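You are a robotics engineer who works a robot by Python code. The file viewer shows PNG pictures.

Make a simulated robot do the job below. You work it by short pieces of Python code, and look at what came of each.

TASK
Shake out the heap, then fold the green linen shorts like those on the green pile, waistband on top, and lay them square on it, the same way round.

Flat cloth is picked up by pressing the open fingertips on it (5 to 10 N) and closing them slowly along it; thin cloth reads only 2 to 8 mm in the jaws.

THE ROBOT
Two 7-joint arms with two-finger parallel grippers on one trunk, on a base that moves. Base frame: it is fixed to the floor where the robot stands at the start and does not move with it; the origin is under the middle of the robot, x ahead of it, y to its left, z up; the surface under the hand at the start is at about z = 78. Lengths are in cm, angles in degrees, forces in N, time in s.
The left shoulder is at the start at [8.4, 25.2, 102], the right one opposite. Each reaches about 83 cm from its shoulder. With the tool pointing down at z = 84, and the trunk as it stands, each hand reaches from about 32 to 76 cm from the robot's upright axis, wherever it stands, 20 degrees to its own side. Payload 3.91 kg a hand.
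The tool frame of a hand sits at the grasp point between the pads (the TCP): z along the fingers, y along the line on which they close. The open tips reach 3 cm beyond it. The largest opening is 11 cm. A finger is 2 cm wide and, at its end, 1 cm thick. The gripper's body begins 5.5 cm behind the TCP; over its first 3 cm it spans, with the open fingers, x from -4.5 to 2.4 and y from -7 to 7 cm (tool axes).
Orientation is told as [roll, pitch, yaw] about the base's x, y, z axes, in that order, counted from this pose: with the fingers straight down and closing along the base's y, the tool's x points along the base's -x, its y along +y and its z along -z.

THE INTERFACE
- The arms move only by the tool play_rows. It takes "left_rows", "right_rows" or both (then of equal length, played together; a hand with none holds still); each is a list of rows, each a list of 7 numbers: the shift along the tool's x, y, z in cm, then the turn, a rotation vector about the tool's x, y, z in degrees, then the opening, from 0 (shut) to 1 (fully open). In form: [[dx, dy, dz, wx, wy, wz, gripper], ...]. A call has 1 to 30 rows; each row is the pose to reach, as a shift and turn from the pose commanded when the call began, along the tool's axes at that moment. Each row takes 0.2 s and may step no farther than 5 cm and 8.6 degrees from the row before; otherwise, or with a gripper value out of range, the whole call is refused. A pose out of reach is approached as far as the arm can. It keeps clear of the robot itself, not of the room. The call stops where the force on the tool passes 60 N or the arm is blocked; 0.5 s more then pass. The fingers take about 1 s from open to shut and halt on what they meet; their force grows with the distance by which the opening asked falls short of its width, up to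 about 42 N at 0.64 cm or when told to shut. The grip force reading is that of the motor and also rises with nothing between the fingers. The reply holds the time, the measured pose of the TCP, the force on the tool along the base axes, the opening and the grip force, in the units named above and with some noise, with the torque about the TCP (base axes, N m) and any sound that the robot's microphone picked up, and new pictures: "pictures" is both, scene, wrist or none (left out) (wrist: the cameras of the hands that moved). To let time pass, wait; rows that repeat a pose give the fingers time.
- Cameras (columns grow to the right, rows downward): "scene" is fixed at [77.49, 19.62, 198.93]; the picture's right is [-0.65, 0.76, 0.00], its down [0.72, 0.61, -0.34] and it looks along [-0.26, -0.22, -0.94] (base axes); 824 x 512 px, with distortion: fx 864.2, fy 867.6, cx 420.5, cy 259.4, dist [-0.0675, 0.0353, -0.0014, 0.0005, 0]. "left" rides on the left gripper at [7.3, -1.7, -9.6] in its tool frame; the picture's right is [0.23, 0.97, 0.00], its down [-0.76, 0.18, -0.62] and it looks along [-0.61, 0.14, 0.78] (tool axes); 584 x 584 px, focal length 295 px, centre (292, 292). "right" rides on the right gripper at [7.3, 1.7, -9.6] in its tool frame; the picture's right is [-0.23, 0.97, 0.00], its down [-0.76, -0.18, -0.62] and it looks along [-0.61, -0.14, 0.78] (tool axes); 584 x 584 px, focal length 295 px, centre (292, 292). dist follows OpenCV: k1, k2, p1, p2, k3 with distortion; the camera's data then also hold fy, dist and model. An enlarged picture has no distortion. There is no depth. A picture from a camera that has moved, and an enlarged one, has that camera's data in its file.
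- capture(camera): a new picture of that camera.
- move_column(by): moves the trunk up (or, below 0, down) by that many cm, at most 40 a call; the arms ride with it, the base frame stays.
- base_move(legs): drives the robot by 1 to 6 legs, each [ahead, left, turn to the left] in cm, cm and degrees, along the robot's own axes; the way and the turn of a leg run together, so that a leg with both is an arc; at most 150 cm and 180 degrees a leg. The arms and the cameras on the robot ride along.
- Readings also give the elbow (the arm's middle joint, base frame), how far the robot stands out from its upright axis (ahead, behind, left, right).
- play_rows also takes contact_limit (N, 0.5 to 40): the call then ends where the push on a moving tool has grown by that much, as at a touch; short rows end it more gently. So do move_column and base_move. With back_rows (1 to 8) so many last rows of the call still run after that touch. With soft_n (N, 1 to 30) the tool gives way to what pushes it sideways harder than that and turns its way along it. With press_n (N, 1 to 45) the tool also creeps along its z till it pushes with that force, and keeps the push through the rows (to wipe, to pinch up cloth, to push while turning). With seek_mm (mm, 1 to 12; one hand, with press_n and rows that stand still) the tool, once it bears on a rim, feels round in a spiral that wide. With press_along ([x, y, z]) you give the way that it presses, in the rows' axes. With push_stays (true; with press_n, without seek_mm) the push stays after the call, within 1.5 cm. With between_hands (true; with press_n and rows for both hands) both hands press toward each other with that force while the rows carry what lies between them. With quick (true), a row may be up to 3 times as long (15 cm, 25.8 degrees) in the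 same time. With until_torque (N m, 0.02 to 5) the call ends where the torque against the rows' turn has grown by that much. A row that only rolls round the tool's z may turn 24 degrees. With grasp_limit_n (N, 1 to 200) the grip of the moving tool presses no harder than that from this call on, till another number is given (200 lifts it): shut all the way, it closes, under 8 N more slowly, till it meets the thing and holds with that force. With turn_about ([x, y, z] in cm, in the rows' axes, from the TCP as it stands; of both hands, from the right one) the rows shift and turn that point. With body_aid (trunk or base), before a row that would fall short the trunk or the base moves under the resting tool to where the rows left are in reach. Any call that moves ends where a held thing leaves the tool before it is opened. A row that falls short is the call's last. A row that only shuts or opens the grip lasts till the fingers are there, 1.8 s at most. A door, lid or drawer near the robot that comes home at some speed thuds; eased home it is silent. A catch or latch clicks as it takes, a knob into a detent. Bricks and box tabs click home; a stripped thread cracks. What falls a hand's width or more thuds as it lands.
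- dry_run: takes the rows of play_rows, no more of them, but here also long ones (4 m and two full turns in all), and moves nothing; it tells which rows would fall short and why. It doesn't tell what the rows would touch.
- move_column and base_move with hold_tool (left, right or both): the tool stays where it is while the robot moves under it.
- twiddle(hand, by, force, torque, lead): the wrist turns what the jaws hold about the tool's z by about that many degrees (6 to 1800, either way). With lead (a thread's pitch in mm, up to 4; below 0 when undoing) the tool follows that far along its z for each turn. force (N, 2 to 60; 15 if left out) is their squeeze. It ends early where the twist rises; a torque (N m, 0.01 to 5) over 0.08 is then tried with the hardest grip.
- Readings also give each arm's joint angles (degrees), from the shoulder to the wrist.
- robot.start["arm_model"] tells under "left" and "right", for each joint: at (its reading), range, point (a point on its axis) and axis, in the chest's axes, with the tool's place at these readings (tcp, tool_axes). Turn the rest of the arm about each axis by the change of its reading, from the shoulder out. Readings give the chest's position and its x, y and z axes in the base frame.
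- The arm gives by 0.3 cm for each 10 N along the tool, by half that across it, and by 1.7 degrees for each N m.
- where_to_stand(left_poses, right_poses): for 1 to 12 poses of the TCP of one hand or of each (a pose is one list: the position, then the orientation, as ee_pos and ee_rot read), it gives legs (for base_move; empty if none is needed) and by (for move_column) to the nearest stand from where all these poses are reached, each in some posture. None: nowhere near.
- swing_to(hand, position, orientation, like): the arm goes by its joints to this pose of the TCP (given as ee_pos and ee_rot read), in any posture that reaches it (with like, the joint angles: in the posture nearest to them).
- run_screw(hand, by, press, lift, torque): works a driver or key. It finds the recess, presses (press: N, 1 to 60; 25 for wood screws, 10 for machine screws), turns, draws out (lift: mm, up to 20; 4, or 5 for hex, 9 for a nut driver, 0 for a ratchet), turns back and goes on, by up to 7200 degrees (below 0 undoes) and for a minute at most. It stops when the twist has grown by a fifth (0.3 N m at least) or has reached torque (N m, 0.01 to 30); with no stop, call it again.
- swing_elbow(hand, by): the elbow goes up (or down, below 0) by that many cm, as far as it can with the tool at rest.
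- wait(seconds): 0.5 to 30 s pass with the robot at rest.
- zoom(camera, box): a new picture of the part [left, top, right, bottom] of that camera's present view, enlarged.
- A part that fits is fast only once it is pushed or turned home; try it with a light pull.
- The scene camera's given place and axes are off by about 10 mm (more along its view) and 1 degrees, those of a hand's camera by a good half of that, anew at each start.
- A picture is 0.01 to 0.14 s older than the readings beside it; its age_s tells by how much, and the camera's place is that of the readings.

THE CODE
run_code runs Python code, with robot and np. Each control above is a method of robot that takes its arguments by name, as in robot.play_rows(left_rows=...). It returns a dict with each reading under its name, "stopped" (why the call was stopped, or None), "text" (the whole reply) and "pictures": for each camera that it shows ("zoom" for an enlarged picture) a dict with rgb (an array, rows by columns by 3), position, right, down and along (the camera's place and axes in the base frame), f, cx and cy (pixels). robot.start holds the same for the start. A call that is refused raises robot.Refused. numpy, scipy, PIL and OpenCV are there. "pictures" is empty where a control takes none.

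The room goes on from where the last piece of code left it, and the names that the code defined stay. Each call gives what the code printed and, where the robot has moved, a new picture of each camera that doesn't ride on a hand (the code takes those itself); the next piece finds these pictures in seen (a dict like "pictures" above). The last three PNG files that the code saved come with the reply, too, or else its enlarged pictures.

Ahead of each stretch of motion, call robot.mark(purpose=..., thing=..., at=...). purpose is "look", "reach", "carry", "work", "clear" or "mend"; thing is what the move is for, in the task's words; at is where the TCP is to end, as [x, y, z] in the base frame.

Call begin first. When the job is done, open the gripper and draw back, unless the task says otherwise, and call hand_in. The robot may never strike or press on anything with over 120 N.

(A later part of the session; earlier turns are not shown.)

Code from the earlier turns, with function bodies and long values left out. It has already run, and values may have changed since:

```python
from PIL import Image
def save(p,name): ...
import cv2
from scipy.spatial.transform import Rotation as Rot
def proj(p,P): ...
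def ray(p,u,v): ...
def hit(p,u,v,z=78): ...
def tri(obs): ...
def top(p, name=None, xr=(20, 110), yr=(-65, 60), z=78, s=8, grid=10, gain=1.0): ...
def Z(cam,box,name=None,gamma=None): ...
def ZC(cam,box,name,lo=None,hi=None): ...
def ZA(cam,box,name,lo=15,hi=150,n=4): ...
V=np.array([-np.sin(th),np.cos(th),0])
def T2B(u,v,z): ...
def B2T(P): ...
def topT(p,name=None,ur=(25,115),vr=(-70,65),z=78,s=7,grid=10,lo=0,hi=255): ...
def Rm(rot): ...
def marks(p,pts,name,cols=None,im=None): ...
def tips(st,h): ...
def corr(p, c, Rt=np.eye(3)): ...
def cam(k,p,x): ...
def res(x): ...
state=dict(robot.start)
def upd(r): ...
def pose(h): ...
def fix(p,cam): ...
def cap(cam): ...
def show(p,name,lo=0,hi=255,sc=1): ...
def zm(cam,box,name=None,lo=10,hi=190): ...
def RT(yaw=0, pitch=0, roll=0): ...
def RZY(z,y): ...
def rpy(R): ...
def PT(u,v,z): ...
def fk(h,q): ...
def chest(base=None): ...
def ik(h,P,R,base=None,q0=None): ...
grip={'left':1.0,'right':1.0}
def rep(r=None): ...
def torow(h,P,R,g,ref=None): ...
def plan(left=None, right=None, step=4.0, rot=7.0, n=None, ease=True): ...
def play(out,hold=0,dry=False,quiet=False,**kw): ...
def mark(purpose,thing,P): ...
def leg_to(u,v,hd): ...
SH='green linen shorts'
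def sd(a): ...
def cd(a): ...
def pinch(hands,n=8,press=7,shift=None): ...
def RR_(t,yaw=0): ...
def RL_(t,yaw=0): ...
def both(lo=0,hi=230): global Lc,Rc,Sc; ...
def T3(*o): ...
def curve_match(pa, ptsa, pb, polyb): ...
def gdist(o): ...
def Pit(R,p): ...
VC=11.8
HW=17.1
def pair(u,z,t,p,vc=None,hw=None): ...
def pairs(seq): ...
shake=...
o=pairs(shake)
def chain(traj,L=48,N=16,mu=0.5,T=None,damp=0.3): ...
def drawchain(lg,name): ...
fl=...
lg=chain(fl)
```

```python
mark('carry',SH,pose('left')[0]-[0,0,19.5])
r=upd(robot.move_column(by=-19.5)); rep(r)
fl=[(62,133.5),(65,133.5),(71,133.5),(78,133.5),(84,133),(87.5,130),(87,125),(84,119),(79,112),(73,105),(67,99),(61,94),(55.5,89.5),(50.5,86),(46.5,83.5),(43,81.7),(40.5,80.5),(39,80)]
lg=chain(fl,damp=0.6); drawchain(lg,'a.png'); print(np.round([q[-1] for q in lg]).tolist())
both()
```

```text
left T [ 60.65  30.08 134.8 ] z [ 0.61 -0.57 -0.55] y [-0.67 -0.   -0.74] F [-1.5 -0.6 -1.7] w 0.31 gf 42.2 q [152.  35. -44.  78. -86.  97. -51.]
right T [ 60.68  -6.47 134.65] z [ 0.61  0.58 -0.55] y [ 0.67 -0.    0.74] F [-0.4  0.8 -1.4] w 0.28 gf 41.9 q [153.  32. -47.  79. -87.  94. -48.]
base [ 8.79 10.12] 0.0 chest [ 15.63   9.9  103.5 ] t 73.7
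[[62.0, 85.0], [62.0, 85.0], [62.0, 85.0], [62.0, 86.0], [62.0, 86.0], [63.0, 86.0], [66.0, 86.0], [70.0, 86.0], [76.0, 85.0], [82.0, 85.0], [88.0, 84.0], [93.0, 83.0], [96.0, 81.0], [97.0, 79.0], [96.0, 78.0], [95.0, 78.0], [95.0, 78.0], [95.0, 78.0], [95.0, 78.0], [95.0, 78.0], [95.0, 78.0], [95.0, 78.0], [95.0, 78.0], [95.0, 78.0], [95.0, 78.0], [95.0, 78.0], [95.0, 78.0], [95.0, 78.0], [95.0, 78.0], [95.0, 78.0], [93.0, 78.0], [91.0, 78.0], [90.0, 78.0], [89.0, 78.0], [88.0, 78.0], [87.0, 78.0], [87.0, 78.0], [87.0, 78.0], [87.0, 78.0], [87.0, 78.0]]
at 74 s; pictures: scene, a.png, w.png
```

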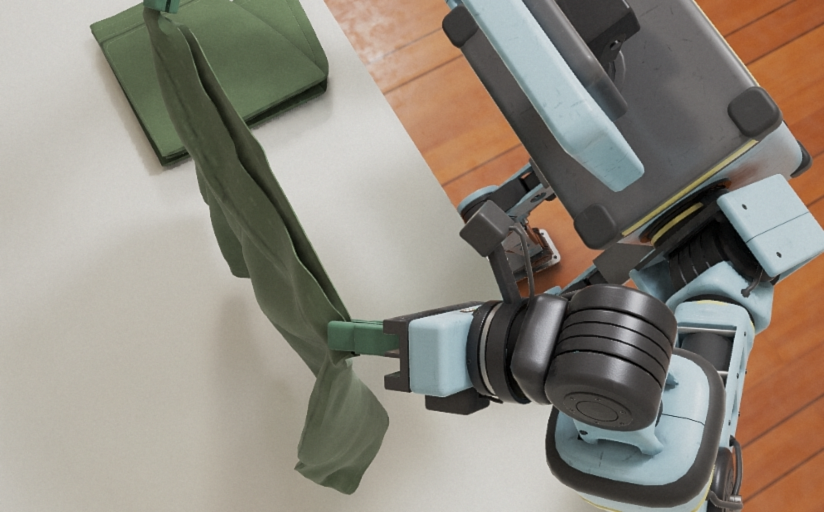

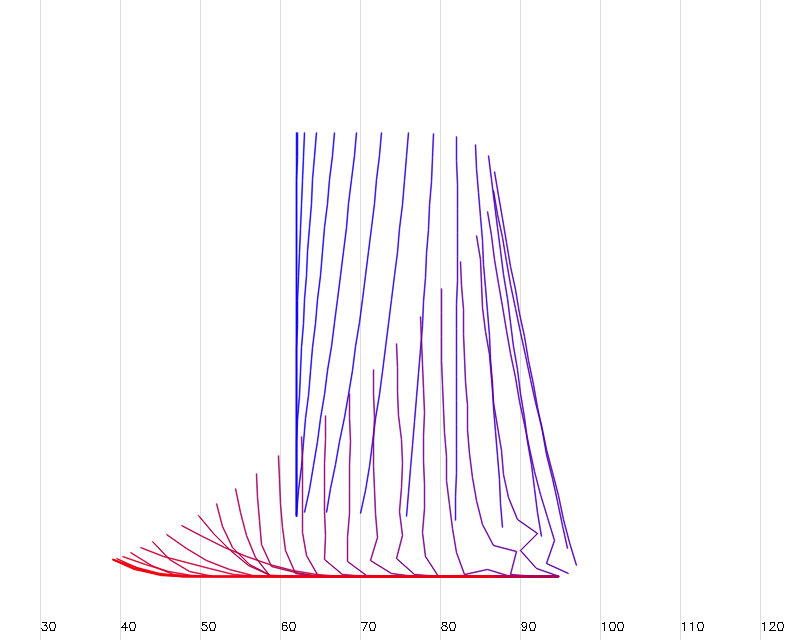

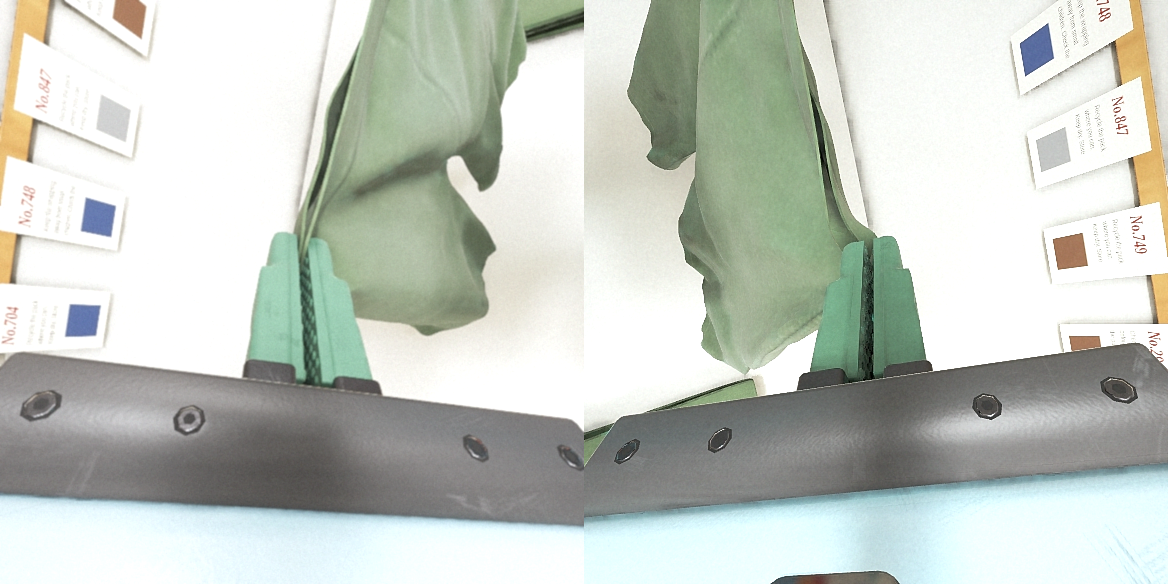

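```python
lay=[(65,133.5,34,50,12),(71,133.5,33,54,12.4),(78,133.5,32,58,12.8),(84,133,30,62,13.2),(87.5,130,30,63,13.5),(86.5,126,30,62,13.5),(82,121,30,58,13.5),(76,115,30,53,13.5),(70,109,30,48,13.5),(64,103,29,43,13.5),(58.5,97.5,28,38,13.5),(53.5,92.5,27,33,13.5),(49,88.3,26,29,13.5),(45.5,85,25,25,13.5),(42.7,82.7,25,22,13.5),(40.7,81.3,25,20,13.5),(39.7,80.7,25,19,13.5)]
o=pairs(lay); r=play(o,dry=True)
lg=chain([(62,133.5)]+[q[:2] for q in lay],damp=0.6); drawchain(lg,'a.png'); print(np.round([q[-1] for q in lg]).tolist())
print([B2T(o[h][-1][0]) for h in o])
```

```text
17 rows; left hand would fall short: row 5, 13, 14, 15, 16, 17 (row 5: the arm is stretched; short by 3.5 cm and 1.0 degrees; the last pose is in reach with the trunk moved by 15.0 cm; with body_aid the robot looks for a place from which the rows are in reach)
right hand would fall short: row 5, 13, 14, 15, 16, 17 (row 5: the arm is stretched; short by 2.3 cm and 1.0 degrees; the last pose is in reach with the trunk moved by 15.0 cm; with body_aid the robot looks for a place from which the rows are in reach)
[[62.0, 85.0], [62.0, 85.0], [62.0, 85.0], [62.0, 86.0], [62.0, 86.0], [63.0, 86.0], [66.0, 86.0], [70.0, 86.0], [76.0, 85.0], [82.0, 85.0], [88.0, 84.0], [93.0, 83.0], [96.0, 82.0], [97.0, 80.0], [96.0, 78.0], [93.0, 78.0], [92.0, 78.0], [90.0, 78.0], [90.0, 78.0], [90.0, 78.0], [90.0, 78.0], [90.0, 78.0], [90.0, 78.0], [90.0, 78.0], [90.0, 78.0], [90.0, 78.0], [90.0, 78.0], [90.0, 78.0], [90.0, 78.0], [90.0, 78.0], [90.0, 78.0], [90.0, 78.0], [90.0, 78.0], [88.0, 78.0], [88.0, 78.0], [88.0, 78.0], [87.0, 78.0], [87.0, 78.0], [87.0, 78.0], [87.0, 78.0]]
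[array([39.11, 31.45, 82.41]), array([39.11, -4.45, 82.41])]
at 77 s; pictures: scene, a.png
```

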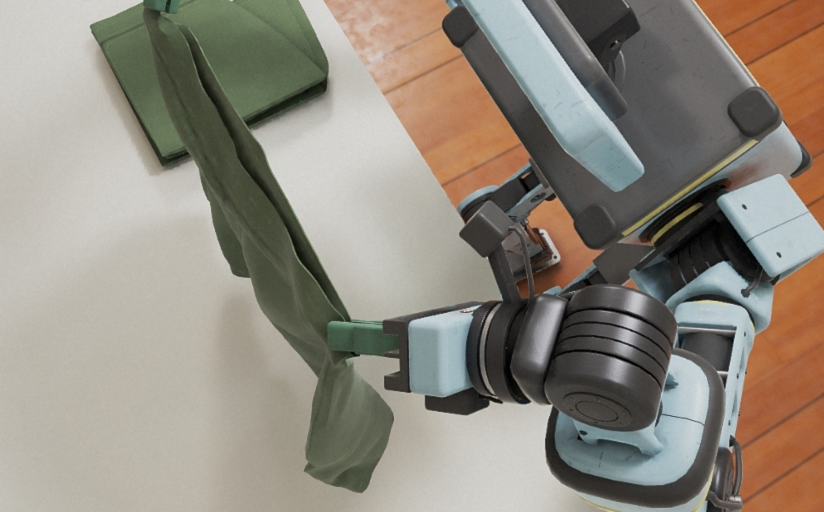

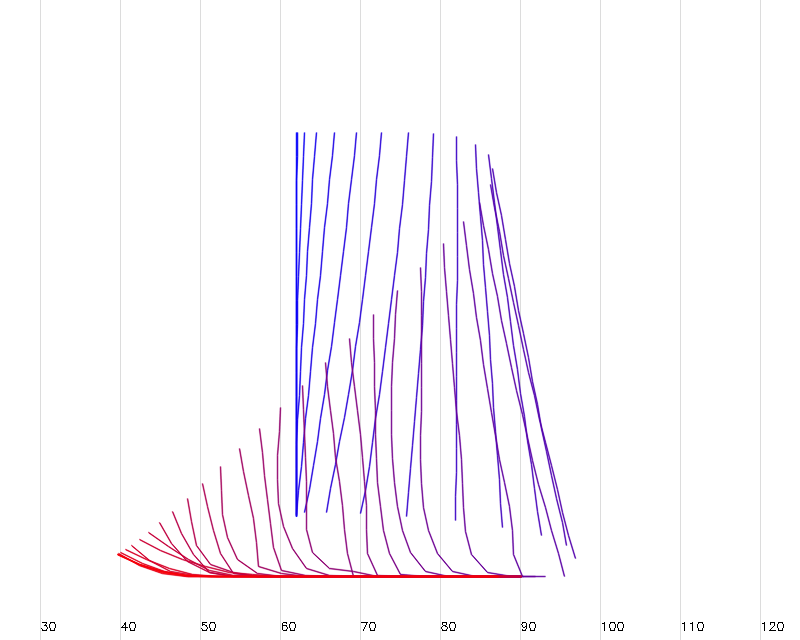

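```python
base_lay=[(65,133.5,31,52,12),(71,133.5,27,58,12.4),(78,133,22,65,12.8),(84,132,17,71,13.2),(87,129.5,15,73,13.5),(86.5,125.5,16,70,13.5),(82,120.5,18,63,13.5),(76,114.5,20,55,13.5),(70,108.5,22,46,13.5),(64,102.5,24,37,13.5),(58.5,97,25,28,13.5)]
for tail in ([(53.5,92.5,25,20,13.5),(49,88.3,25,12,13.5),(45.5,85,25,6,13.5),(42.7,82.7,25,2,13.5),(40.7,81.3,25,0,13.5),(39.7,80.7,25,0,13.5)],
             [(53.5,92.5,28,20,13.5),(49,88.3,31,12,13.5),(45.5,85,34,5,13.5),(42.7,82.7,36,0,13.5),(40.7,81.3,36,-5,13.5),(39.7,80.7,36,-8,13.5)],
             [(53.5,92.5,20,20,13.5),(49,88.3,16,12,13.5),(45.5,85,12,6,13.5),(42.7,82.7,10,2,13.5),(40.7,81.3,10,0,13.5),(39.7,80.7,10,0,13.5)]):
    o=pairs(base_lay+tail); r=play(o,dry=True)
```

```text
17 rows; left hand would fall short: row 15, 16, 17 (row 15: joint 4 at its end (1 is at the shoulder); short by 1.0 cm and 1.0 degrees; the last pose is in reach with the trunk moved by 10.0 cm; with body_aid the robot looks for a place from which the rows are in reach)
right hand would fall short: row 15, 16, 17 (row 15: joint 4 at its end (1 is at the shoulder); short by 1.3 cm and 1.0 degrees; the last pose is in reach with the trunk moved by 10.0 cm; with body_aid the robot looks for a place from which the rows are in reach)
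17 rows; right hand would fall short: row 16, 17 (row 16: joint 4 at its end (1 is at the shoulder); short by 1.3 cm and 2.0 degrees; the last pose is in reach with the trunk moved by 5.0 cm; with body_aid the robot looks for a place from which the rows are in reach)
17 rows; left hand would fall short: row 15, 16, 17 (row 15: joint 4 at its end (1 is at the shoulder); short by 2.0 cm and 2.0 degrees; the last pose is in reach with the trunk moved by 10.0 cm; with body_aid the robot looks for a place from which the rows are in reach)
right hand would fall short: row 16, 17 (row 16: joint 4 at its end (1 is at the shoulder); short by 1.3 cm and 1.0 degrees; the last pose is in reach with the trunk moved by 10.0 cm; with body_aid the robot looks for a place from which the rows are in reach)
at 79 s; pictures: scene
```

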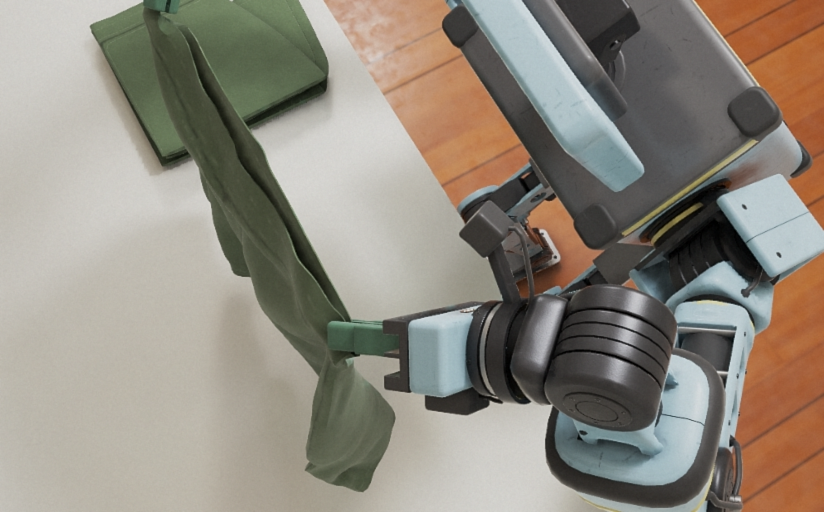

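```python
tail=[(53.5,92,27,20,13.5),(49.5,87.5,29,12,13.5),(46.5,84,30,6,13.5),(44.7,82,30,3,13.5),(44,81.2,30,2,13.5)]
o=pairs(base_lay+tail); r=play(o,dry=True)
if 'every row' in r['text']:
    mark('carry',SH,o['left'][-1][0]); r=play(o,quick=True); both()
    topT(Sc,'t.png',ur=(28,108),vr=(-35,55),s=9,lo=10,hi=230)
```

```text
16 rows; every row is in reach
left T [44.13 31.62 82.83] z [ 0.03 -0.5  -0.87] y [-1.   -0.   -0.04] F [-0.1 -0.3  0.3] w 0.31 gf 42.2 q [ 92.  77. -63. 141. -85.  65. -31.]
right T [43.98 -4.68 82.88] z [ 0.03  0.5  -0.87] y [ 1.   -0.    0.04] F [ 0.   0.2 -0.6] w 0.28 gf 41.6 q [ 97.  62. -68. 143. -95.  69. -13.]
base [ 8.79 10.12] 0.0 chest [ 15.63   9.89 103.6 ] t 83.4
at 83 s; pictures: scene, w.png, t.png
```

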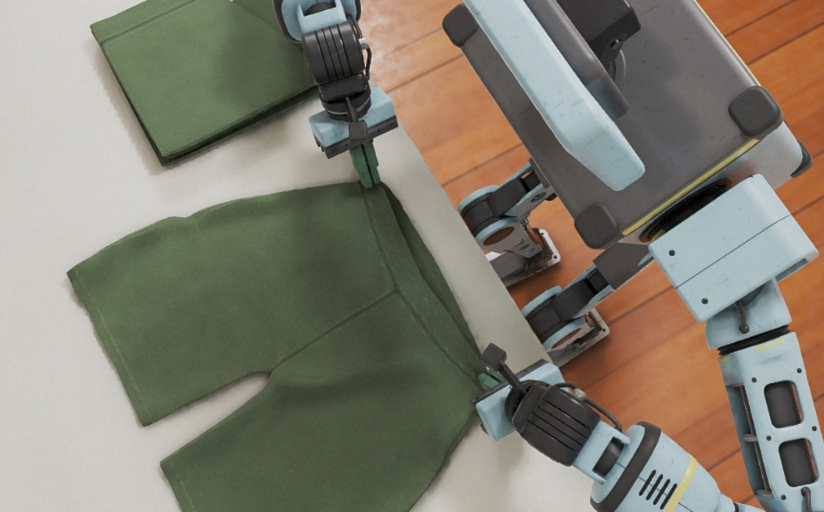

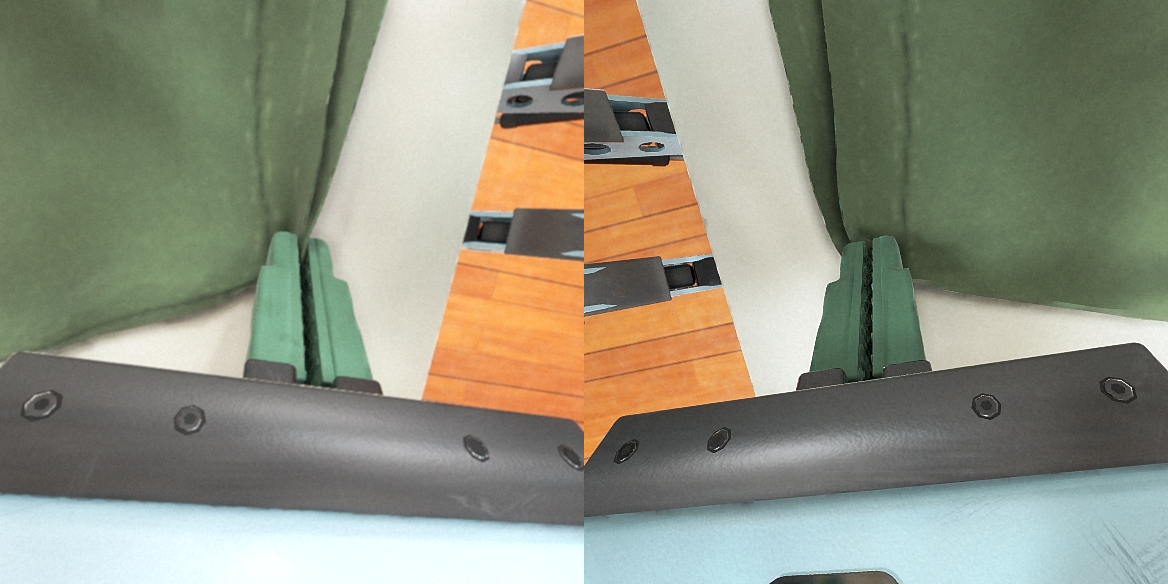

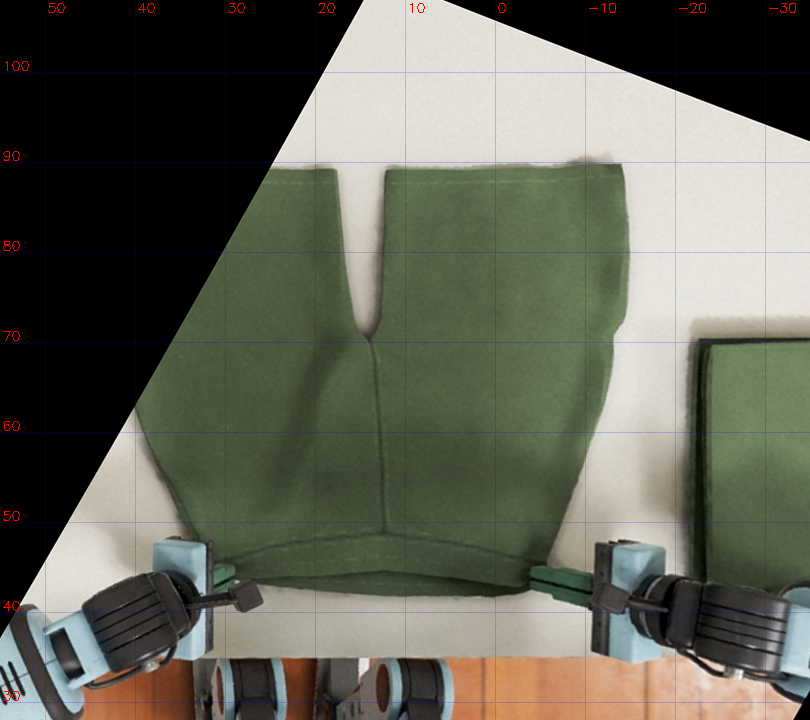

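```python
a=zm('scene',[260,170,520,430],'a.png',20,150); b=zm('scene',[50,160,330,440],'b.png',20,150)
zz=zm('scene',[80,0,260,110]); topT(zz,'c.png',ur=(48,74),vr=(-54,-28),z=81.7,s=28,grid=5,lo=30,hi=170)
```

```text
at 83 s; pictures: a.png, b.png, c.png
```

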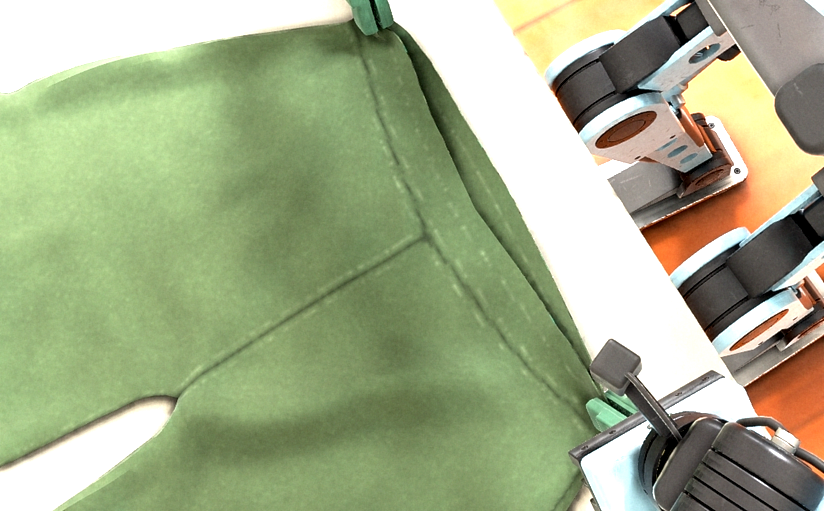

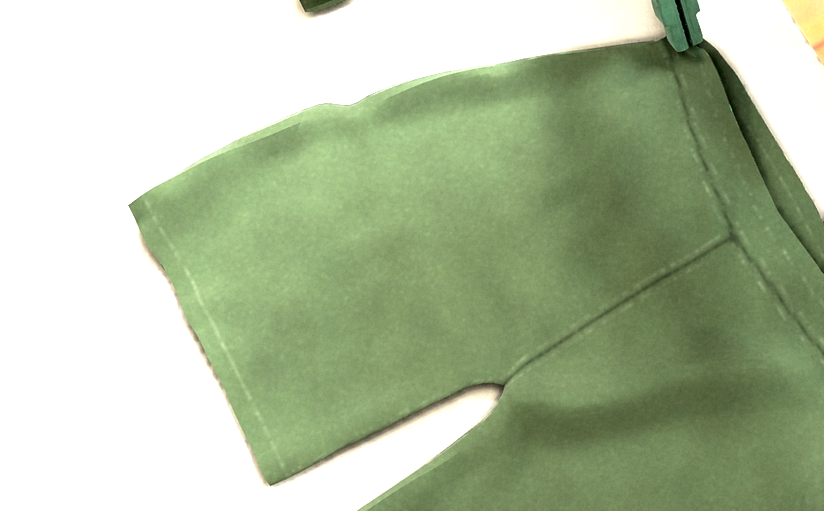

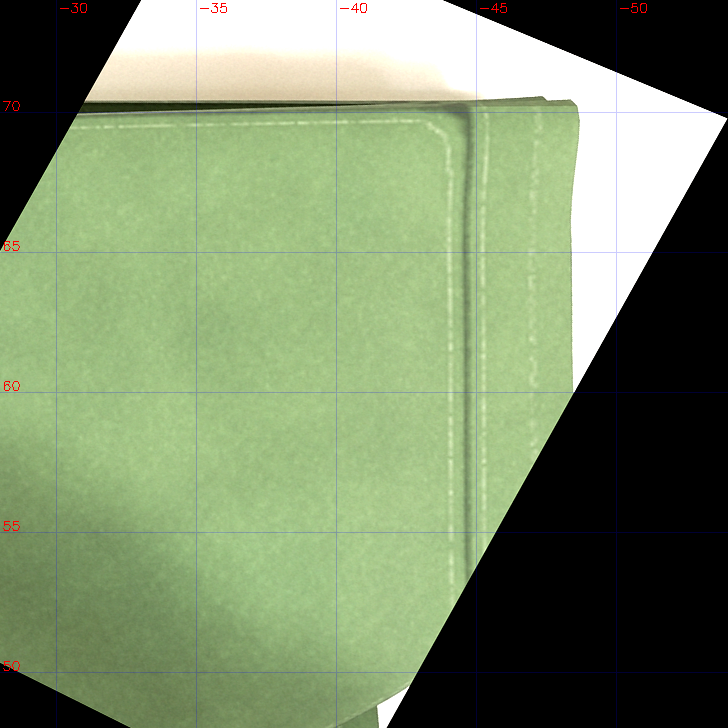

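```python
def info(h,P,R,base,q0=None):
    e,q=ik(h,P,R,base,q0); c,A=chest(base); _,_,pts=fk(h,q)
    w=pts[5]; return f"{h[0]} e{e} q{q.astype(int).tolist()} wr_chest{np.round(w).astype(int).tolist()}"
qL=[130,45,-100,114,-88,80,0]; qR=[131,10,-100,81,-82,80,-60]
for name,base,Ln,Rf in [('start',(13,13,45),(46,31.5,81),(85,43,81)),('start',(13,10,45),(46,31.5,81),(85,43,81)),('start',(13,12,55),(46,31.5,81),(85,43,81)),('start',(12,14,35),(46,31.5,81),(85,43,81)),
   ('end',(12,-16,45),(46,-5,83),(85,-12,83)),('end',(10,-16,35),(46,-5,83),(85,-12,83)),('end',(10,-20,35),(46,-5,83),(85,-12,83)),('end',(10,-16,25),(46,-5,83),(85,-12,83))]:
    print(name,base)
    for yaw in (180,0): print('   ',yaw,info('left',PT(*Ln),RT(yaw),base,[130,45,-100,114,-88,80,25 if yaw else -140]))
    for p in (0,20): print('   ',p,info('right',PT(*Rf),Pit(RT(0),p),base,qR))
```

```text
start (13, 13, 45)
    180 l e0.0 q[128, -4, -98, 102, -88, 81, 60] wr_chest[27, -10, 13]
    0 l e0.0 q[128, -4, -97, 102, -88, 82, -120] wr_chest[26, -10, 14]
    0 r e0.01 q[124, 15, -100, 24, -81, 86, -127] wr_chest[56, -29, 34]
    20 r e0.0 q[130, 25, -111, 57, -95, 73, -101] wr_chest[53, -24, 30]
start (13, 10, 45)
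    180 l e0.0 q[128, 1, -98, 103, -88, 81, 57] wr_chest[28, -8, 15]
    0 l e0.0 q[128, 1, -98, 103, -88, 82, -123] wr_chest[28, -8, 15]
    0 r e1.08 q[123, 7, -97, 11, -83, 84, -131] wr_chest[56, -27, 34]
    20 r e0.0 q[128, 18, -110, 45, -93, 73, -105] wr_chest[55, -23, 31]
start (13, 12, 55)
    180 l e0.0 q[128, -13, -97, 92, -87, 82, 51] wr_chest[26, -15, 13]
    0 l e0.0 q[128, -13, -97, 92, -87, 82, -129] wr_chest[26, -15, 13]
    0 r e0.0 q[127, 39, -102, 51, -82, 83, -114] wr_chest[52, -41, 31]
    20 r e0.0 q[134, 43, -113, 71, -98, 74, -94] wr_chest[49, -36, 28]
start (12, 14, 35)
    180 l e0.0 q[129, 5, -98, 109, -88, 81, 68] wr_chest[27, -5, 15]
    0 l e0.0 q[129, 5, -98, 109, -88, 81, -112] wr_chest[27, -5, 15]
    0 r e2.79 q[123, -1, -99, 11, -82, 80, -133] wr_chest[56, -18, 34]
    20 r e0.01 q[125, 2, -108, 26, -91, 73, -118] wr_chest[56, -14, 32]
end (12, -16, 45)
    180 l e0.0 q[131, -15, -95, 96, -84, 82, 66] wr_chest[21, -16, 13]
    0 l e0.0 q[131, -15, -95, 96, -85, 83, -114] wr_chest[21, -16, 13]
    0 r e0.0 q[134, 66, -104, 84, -86, 85, -118] wr_chest[40, -48, 26]
    20 r e0.0 q[137, 71, -108, 101, -107, 78, -103] wr_chest[37, -43, 22]
end (10, -16, 35)
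    180 l e0.0 q[131, -6, -96, 100, -85, 82, 71] wr_chest[25, -11, 15]
    0 l e0.0 q[131, -6, -96, 100, -85, 82, -109] wr_chest[25, -11, 15]
    0 r e0.0 q[130, 45, -102, 65, -83, 85, -126] wr_chest[48, -39, 31]
    20 r e0.0 q[137, 51, -112, 86, -101, 72, -108] wr_chest[44, -36, 27]
end (10, -20, 35)
    180 l e0.0 q[131, 0, -97, 103, -85, 82, 67] wr_chest[27, -8, 16]
    0 l e0.0 q[131, 0, -96, 103, -85, 82, -113] wr_chest[26, -8, 17]
    0 r e0.0 q[129, 39, -102, 59, -82, 85, -125] wr_chest[50, -37, 32]
    20 r e0.0 q[136, 44, -112, 80, -99, 72, -107] wr_chest[46, -32, 28]
end (10, -16, 25)
    180 l e0.0 q[132, 5, -97, 110, -85, 81, 79] wr_chest[26, -5, 16]
    0 l e0.0 q[131, 5, -97, 110, -86, 82, -101] wr_chest[26, -5, 16]
    0 r e0.0 q[128, 24, -100, 46, -82, 86, -134] wr_chest[53, -28, 34]
    20 r e0.0 q[134, 33, -110, 72, -96, 70, -113] wr_chest[48, -25, 30]
at 83 s; pictures: none, as the robot has not moved
```

```python
def equiv(P,R,base):
    # pose that, from the present stand, is like (P,R) from the stand 'base'
    x,y,hd=state['robot x, y, heading']; Q=Rot.from_euler('z',hd-(base[2]-19.4),degrees=True).as_matrix()
    return Q@(P-T2B(base[0],base[1],0))+[x,y,0],Q@R
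def tryat(seq):
    # seq: list of (base, left(P,R), right(P,R))
    l=[(*equiv(*a,b),0.3) for b,a,c in seq]; r_=[(*equiv(*c,b),0.3) for b,a,c in seq]
    o=plan(left=l,right=r_,ease=False); return play(o,dry=True)
for b0,b1 in [((13,10,42),(11,-18,32)),((12,11,40),(10,-18,28)),((13,8,45),(10,-20,32))]:
    Rn=RT(180); Rf=Pit(RT(0),22)
    l0=(PT(46,33,92),RT(130)); r0=(PT(60,0,100),RT(-45))
    print(b0,b1)
    tryat([((8.8,10.1,0),l0,r0),(b0,(PT(46,31.5,88),Rn),(PT(84,43,88),Rf)),(b0,(PT(46,31.5,81),Rn),(PT(84,43,81),Rf)),(b0,(PT(46,27,90),Rn),(PT(84,30,96),Rf)),
           (b1,(PT(46,-1,90),Rn),(PT(84,-2,96),Rf)),(b1,(PT(46,-5,82),Rn),(PT(84,-12,82),Rf))])
```

```text
(13, 10, 42) (11, -18, 32)
45 rows; every row is in reach
(12, 11, 40) (10, -18, 28)
44 rows; every row is in reach
(13, 8, 45) (10, -20, 32)
44 rows; every row is in reach
at 83 s; pictures: scene
```

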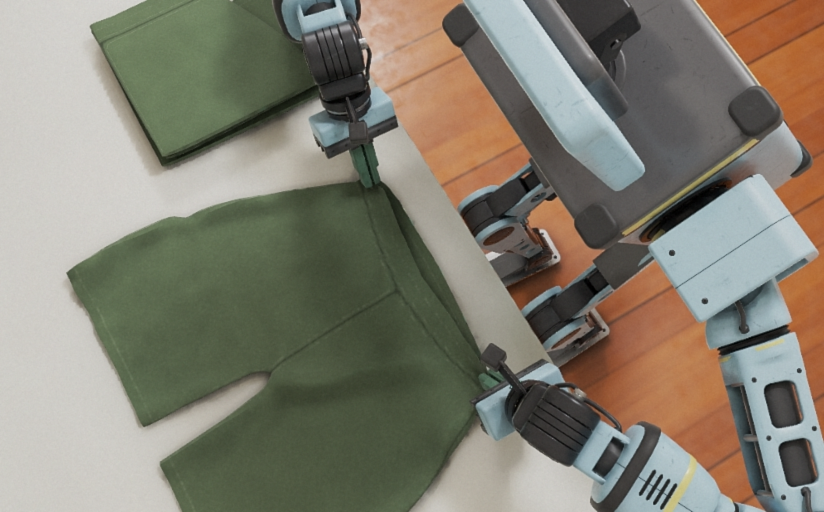

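```python
B0=(12,11,40); Rn=RT(0); Rf=Pit(RT(0),20)
pl,Rl=pose('left');pr,Rr=pose('right')
pl1=pl+PT(-0.3,0.5,-1.1); pr1=pr+PT(-0.3,-0.5,-1.1)
Pr2,Rr2=equiv(PT(79,41,99),Rf,B0); print(B2T(Pr2))
o1={'left':[((pl+pl1)/2,Rl,0),(pl1,Rl,0),(pl1,Rl,0.15),(pl1,Rl,0.28),(pl1,Rl,0.28)],'right':[((pr+pr1)/2,Rr,0),(pr1,Rr,0),(pr1,Rr,0.15),(pr1,Rr,0.28),(pr1,Rr,0.28)]}
sv=dict(state); g=dict(grip)
def fake(h,P,R,gv): state[h+'_ee_pos']=list(P); state[h+'_ee_rot']=list(rpy(R)); grip[h]=gv
fake('left',pl1,Rl,.28); fake('right',pr1,Rr,.28)
o2=plan(left=[(pl1+PT(0.3,2.5,4.5),Rl,0.3),(PT(46,34.5,94),Rn,0.55)],right=[(pr1+PT(0.3,-2.5,4.5),Rr,0.3),(Pr2,Rr2,0.55)])
state.update(sv); grip.update(g)
o={h:o1[h]+o2[h] for h in o1}
r=play(o,dry=True)
if 'every row' in r['text']:
    mark('clear',SH,PT(46,34.5,94)); r=play(o); both()
    topT(Sc,'t.png',ur=(28,108),vr=(-35,55),s=9,lo=10,hi=230)
```

```text
[79.39 -9.96 99.  ]
21 rows; every row is in reach
left T [46.09 34.55 93.98] z [-0.01  0.   -1.  ] y [0. 1. 0.] F [-0.5  0.   0.1] w 6.11 gf 0.2 q [ 124.   59.  -67.  134.  -73.  107. -103.]
right T [79.51 -9.9  98.86] z [ 0.26 -0.22 -0.94] y [ 0.64  0.77 -0.  ] F [-0.1 -0.  -0.1] w 6.08 gf 0.2 q [ 139.   16.  -90.   53. -101.   96. -105.]
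base [ 8.79 10.12] 0.0 chest [ 15.65   9.9  103.43] t 98.3
at 98 s; pictures: scene, w.png, t.png
```

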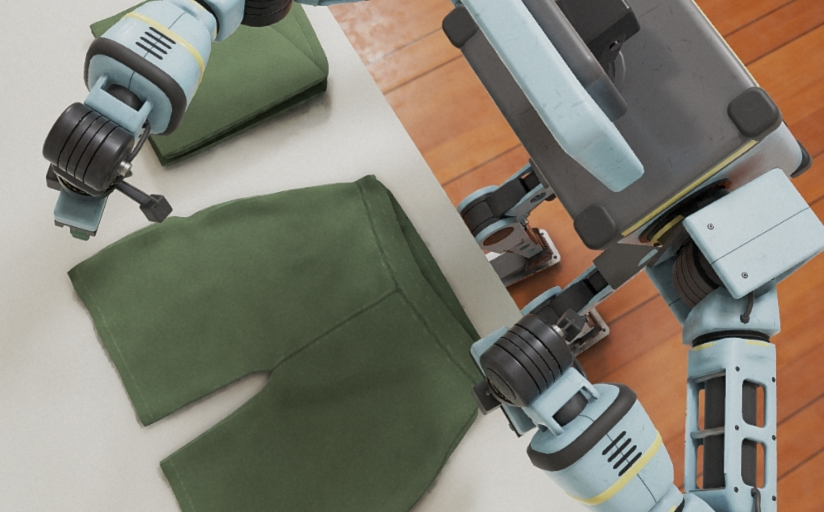

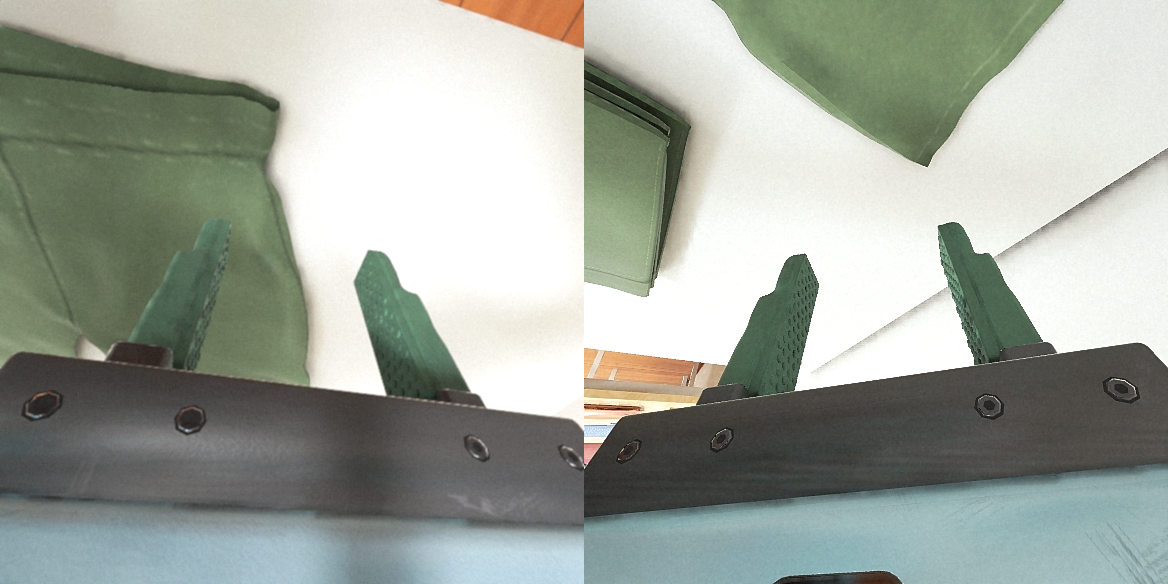

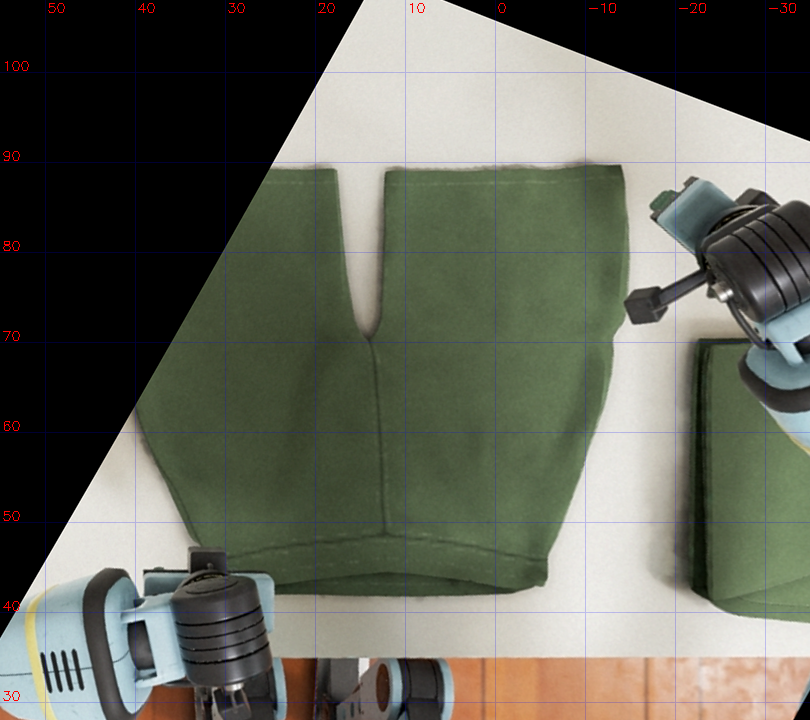

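```python
Sflat=Sc; Lflat=Lc; Rflat=Rc
b0,b1=(12,11,40),(10,-18,28)
r=tryat([(b0,(PT(46,34.5,94),Rn),(PT(79,41,99),Rf)),(b0,(PT(45,31.5,81),Rn),(PT(85,43,81),Rf)),(b0,(PT(45,27,90),Rn),(PT(85,30,96),Rf)),
           (b1,(PT(45,-1,90),Rn),(PT(85,-2,96),Rf)),(b1,(PT(45,-5,82),Rn),(PT(85,-12,82),Rf))])
a=zm('scene',[330,150,430,220],'a.png',20,170)
if 'every row' in r['text']:
    mark('reach',SH,PT(85,43,81))
    r=upd(robot.base_move(legs=[leg_to(*b0)],hold_tool='left')); rep(r); both()
    topT(Rc,'t.png',ur=(65,105),vr=(15,60),s=16,grid=5,z=78.2,lo=10,hi=230)
```

```text
36 rows; every row is in reach
left T [45.96 34.59 93.92] z [-0.  0. -1.] y [0. 1. 0.] F [-0.2 -0.2 -0.1] w 6.11 gf 0.1 q [ 127.    7.  -75.  102.  -84.  105. -124.]
right T [78.84 41.21 98.82] z [ 0.34 -0.   -0.94] y [-0.01  1.   -0.  ] F [-0.3 -0.1 -0.5] w 6.08 gf 0.0 q [ 139.   16.  -90.   53. -101.   96. -105.]
base [12.17 10.97] 40.0 chest [ 17.26  15.09 103.51] t 104.4
at 104 s; pictures: scene, a.png, w.png, t.png
```

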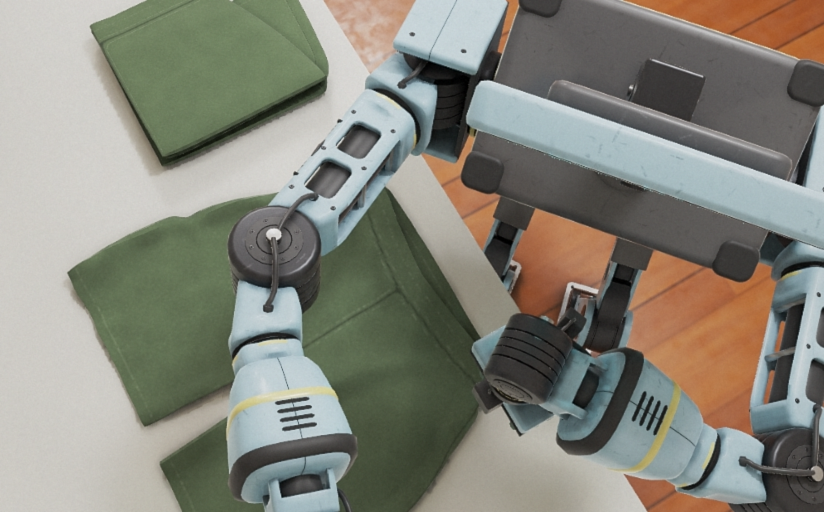

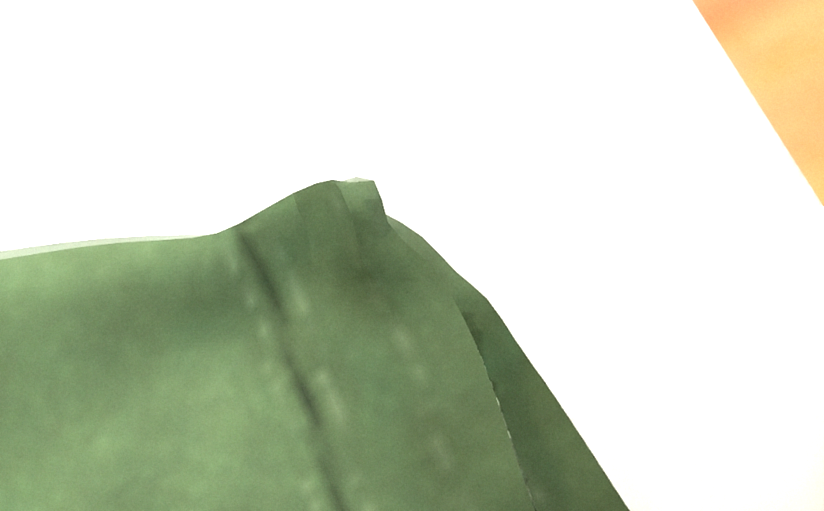

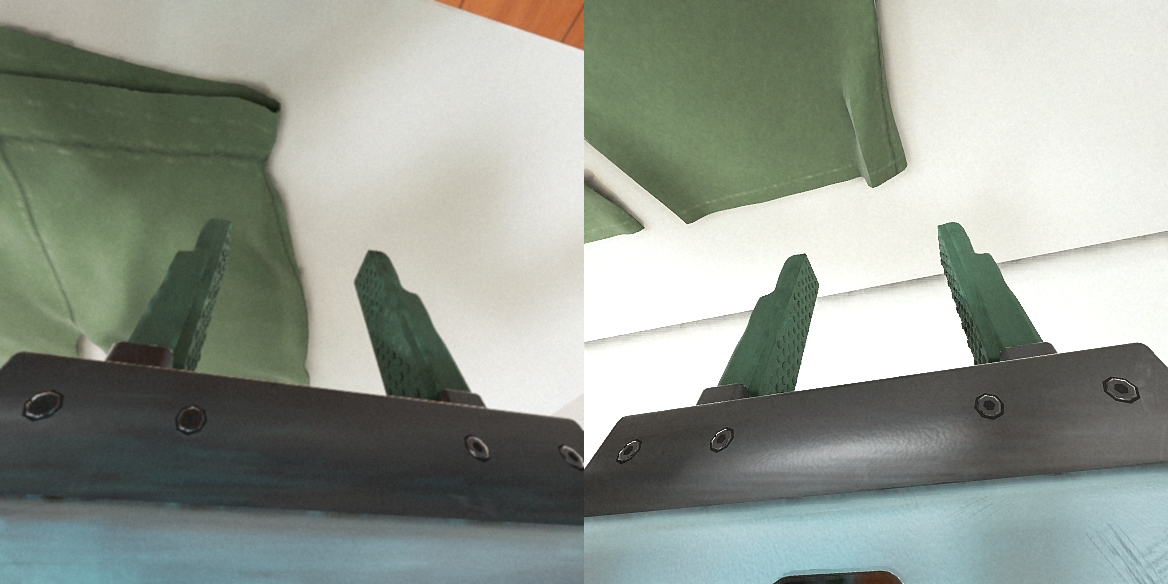

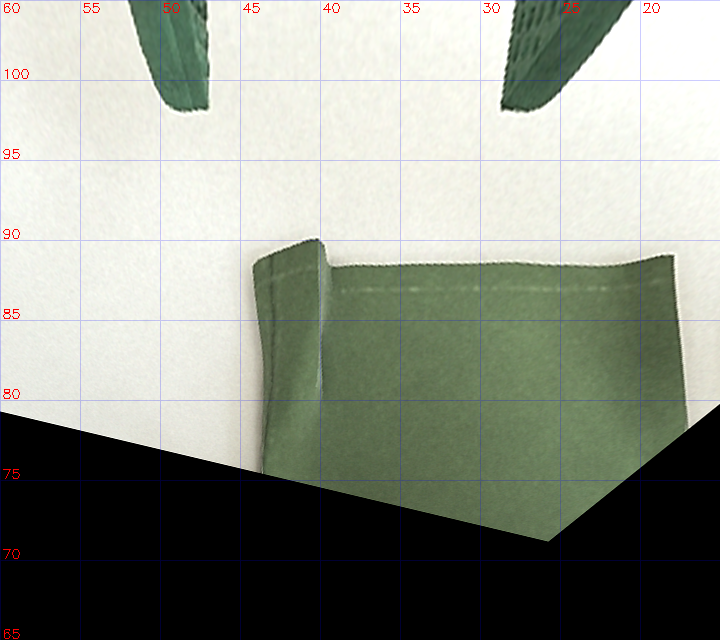

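```python
a=zm('right',[220,70,350,200],'a.png',20,190); b=zm('left',[180,60,320,200],'b.png',20,190)
topT(Lc,'t.png',ur=(35,70),vr=(8,45),s=20,grid=5,z=78.4,lo=10,hi=230)
```

```text
at 104 s; pictures: a.png, b.png, t.png
```

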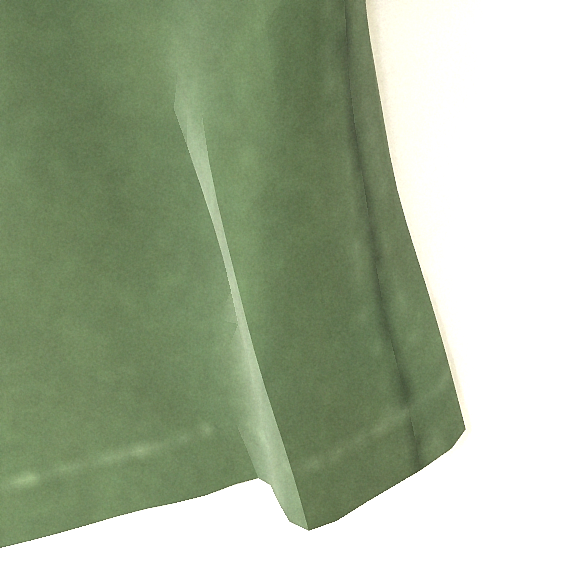

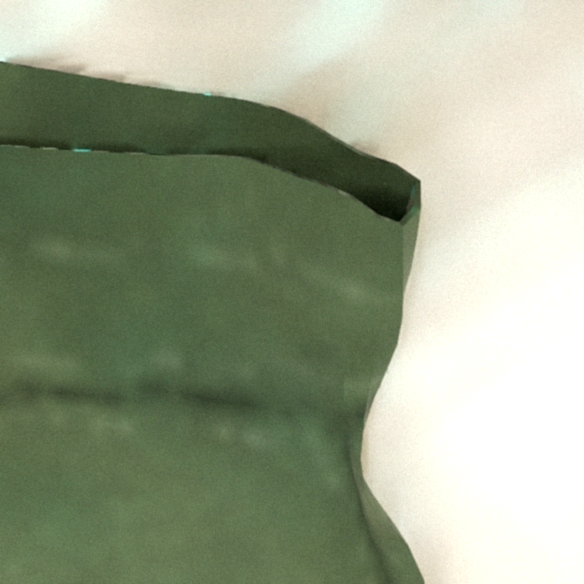

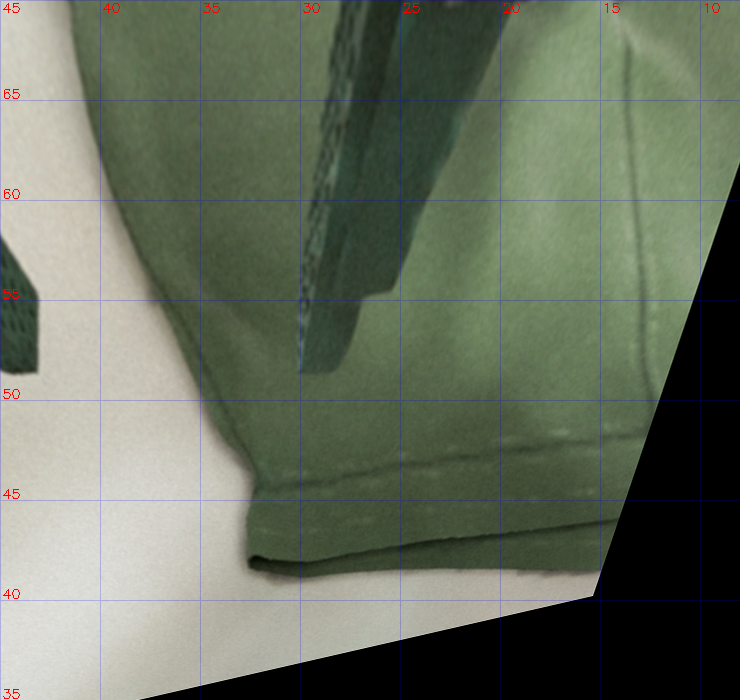

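```python
Rf=Pit(RT(0),16)
PLn=PT(44.3,31.3,81.7); PRf=PT(85.3,41.9,79.1)-2.9*Rf[:,2]
o=plan(left=[(PLn+PT(0,0.3,4),Rn,0.40),(PLn,Rn,0.39)],right=[(PRf+PT(-0.5,0,5),Rf,0.57),(PRf,Rf,0.57)],step=3)
r=play(o,dry=True)
if 'every row' in r['text']:
    mark('reach',SH,PRf); r=play(o); both()
```

```text
8 rows; every row is in reach
left T [44.19 31.33 81.66] z [ 0.  0. -1.] y [0. 1. 0.] F [-0.2 -0.4  0.1] w 4.31 gf 0.0 q [ 121.    6.  -90.  109.  -94.   91. -117.]
right T [84.47 41.86 81.91] z [ 0.28  0.   -0.96] y [-0.  1.  0.] F [-0.2 -0.5 -0.2] w 6.35 gf 0.0 q [ 123.   10.  -93.   31. -103.   80. -117.]
base [12.17 10.97] 40.0 chest [ 17.21  15.07 103.61] t 106.4
at 106 s; pictures: scene, w.png
```

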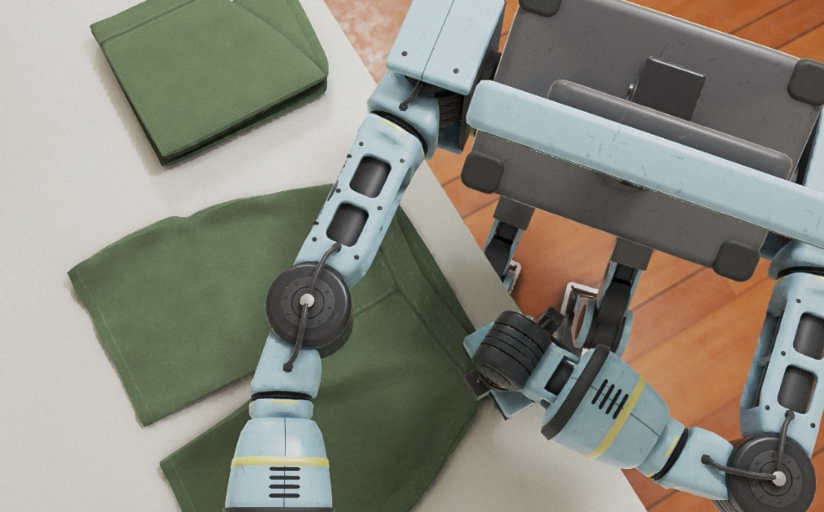

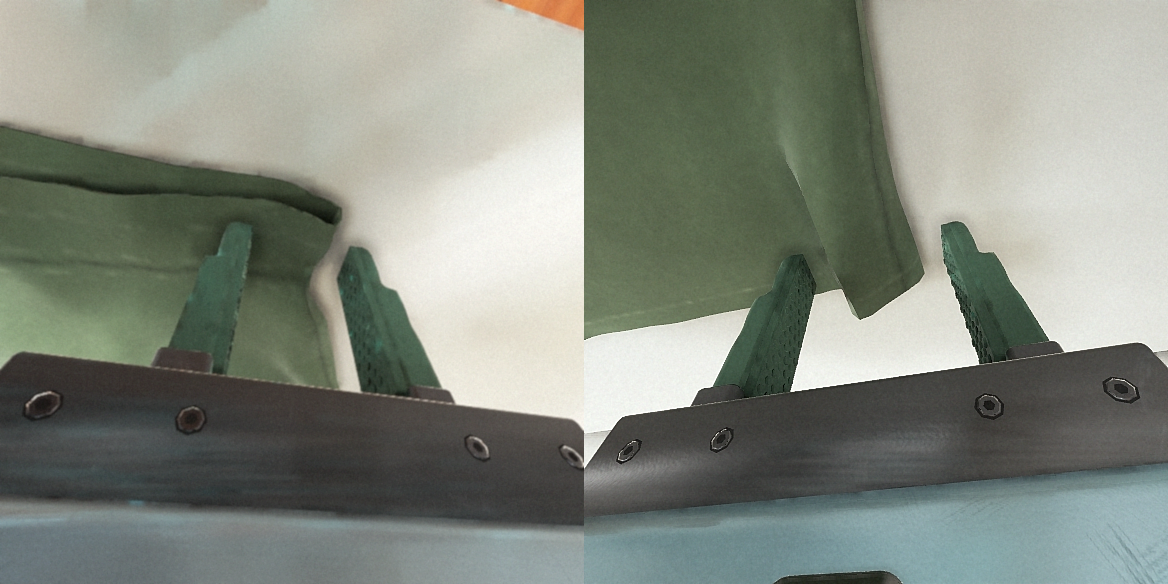

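```python
def pinch2(hands,n=7,press=7,shift=None,pre=4):
    r=upd(robot.play_rows(**{h+'_rows':[[0,0,0,0,0,0,grip[h]]]*pre for h in hands},press_n=press)); rep(r)
    rows={}
    for h in hands:
        p,R=pose(h); g0=grip[h]; s=np.zeros(3) if shift is None else R.T@shift[h]
        rows[h+'_rows']=[[float(a) for a in s*(i+1)/n]+[0,0,0,float(g0*(1-(i+1)/n))] for i in range(n)]+[[float(a) for a in s]+[0,0,0,0.]]
    r=upd(robot.play_rows(**rows,press_n=press))
    for h in hands: grip[h]=0.
    rep(r); return r
r=pinch2(['left','right'],shift={'left':PT(0,-1.2,0),'right':PT(0,-2.0,0)}); both()
```

```text
left T [44.22 31.27 81.  ] z [ 0.01 -0.   -1.  ] y [ 0.  1. -0.] F [-0.8  1.1  5.9] w 4.28 gf 0.0 q [ 120.    6.  -90.  109.  -95.   90. -117.]
right T [84.76 41.86 81.01] z [ 0.28 -0.   -0.96] y [-0.  1. -0.] F [-0.3 -0.6  4. ] w 6.35 gf 0.2 q [ 122.    8.  -93.   28. -103.   78. -119.]
base [12.17 10.97] 40.0 chest [ 17.15  15.06 103.61] t 107.7
left T [44.27 30.12 81.05] z [ 0. -0. -1.] y [0. 1. 0.] F [0.1 1.5 7.2] w 0.74 gf 12.7 q [ 120.    4.  -90.  108.  -95.   91. -116.]
right T [84.76 40.07 81.  ] z [ 0.28  0.   -0.96] y [-0.01  1.    0.  ] F [-0.4  1.7  6.1] w 0.65 gf 29.2 q [ 122.   15.  -93.   39. -103.   79. -114.]
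base [12.17 10.97] 40.0 chest [ 17.13  15.06 103.6 ] t 109.4
at 109 s; pictures: scene, w.png
```

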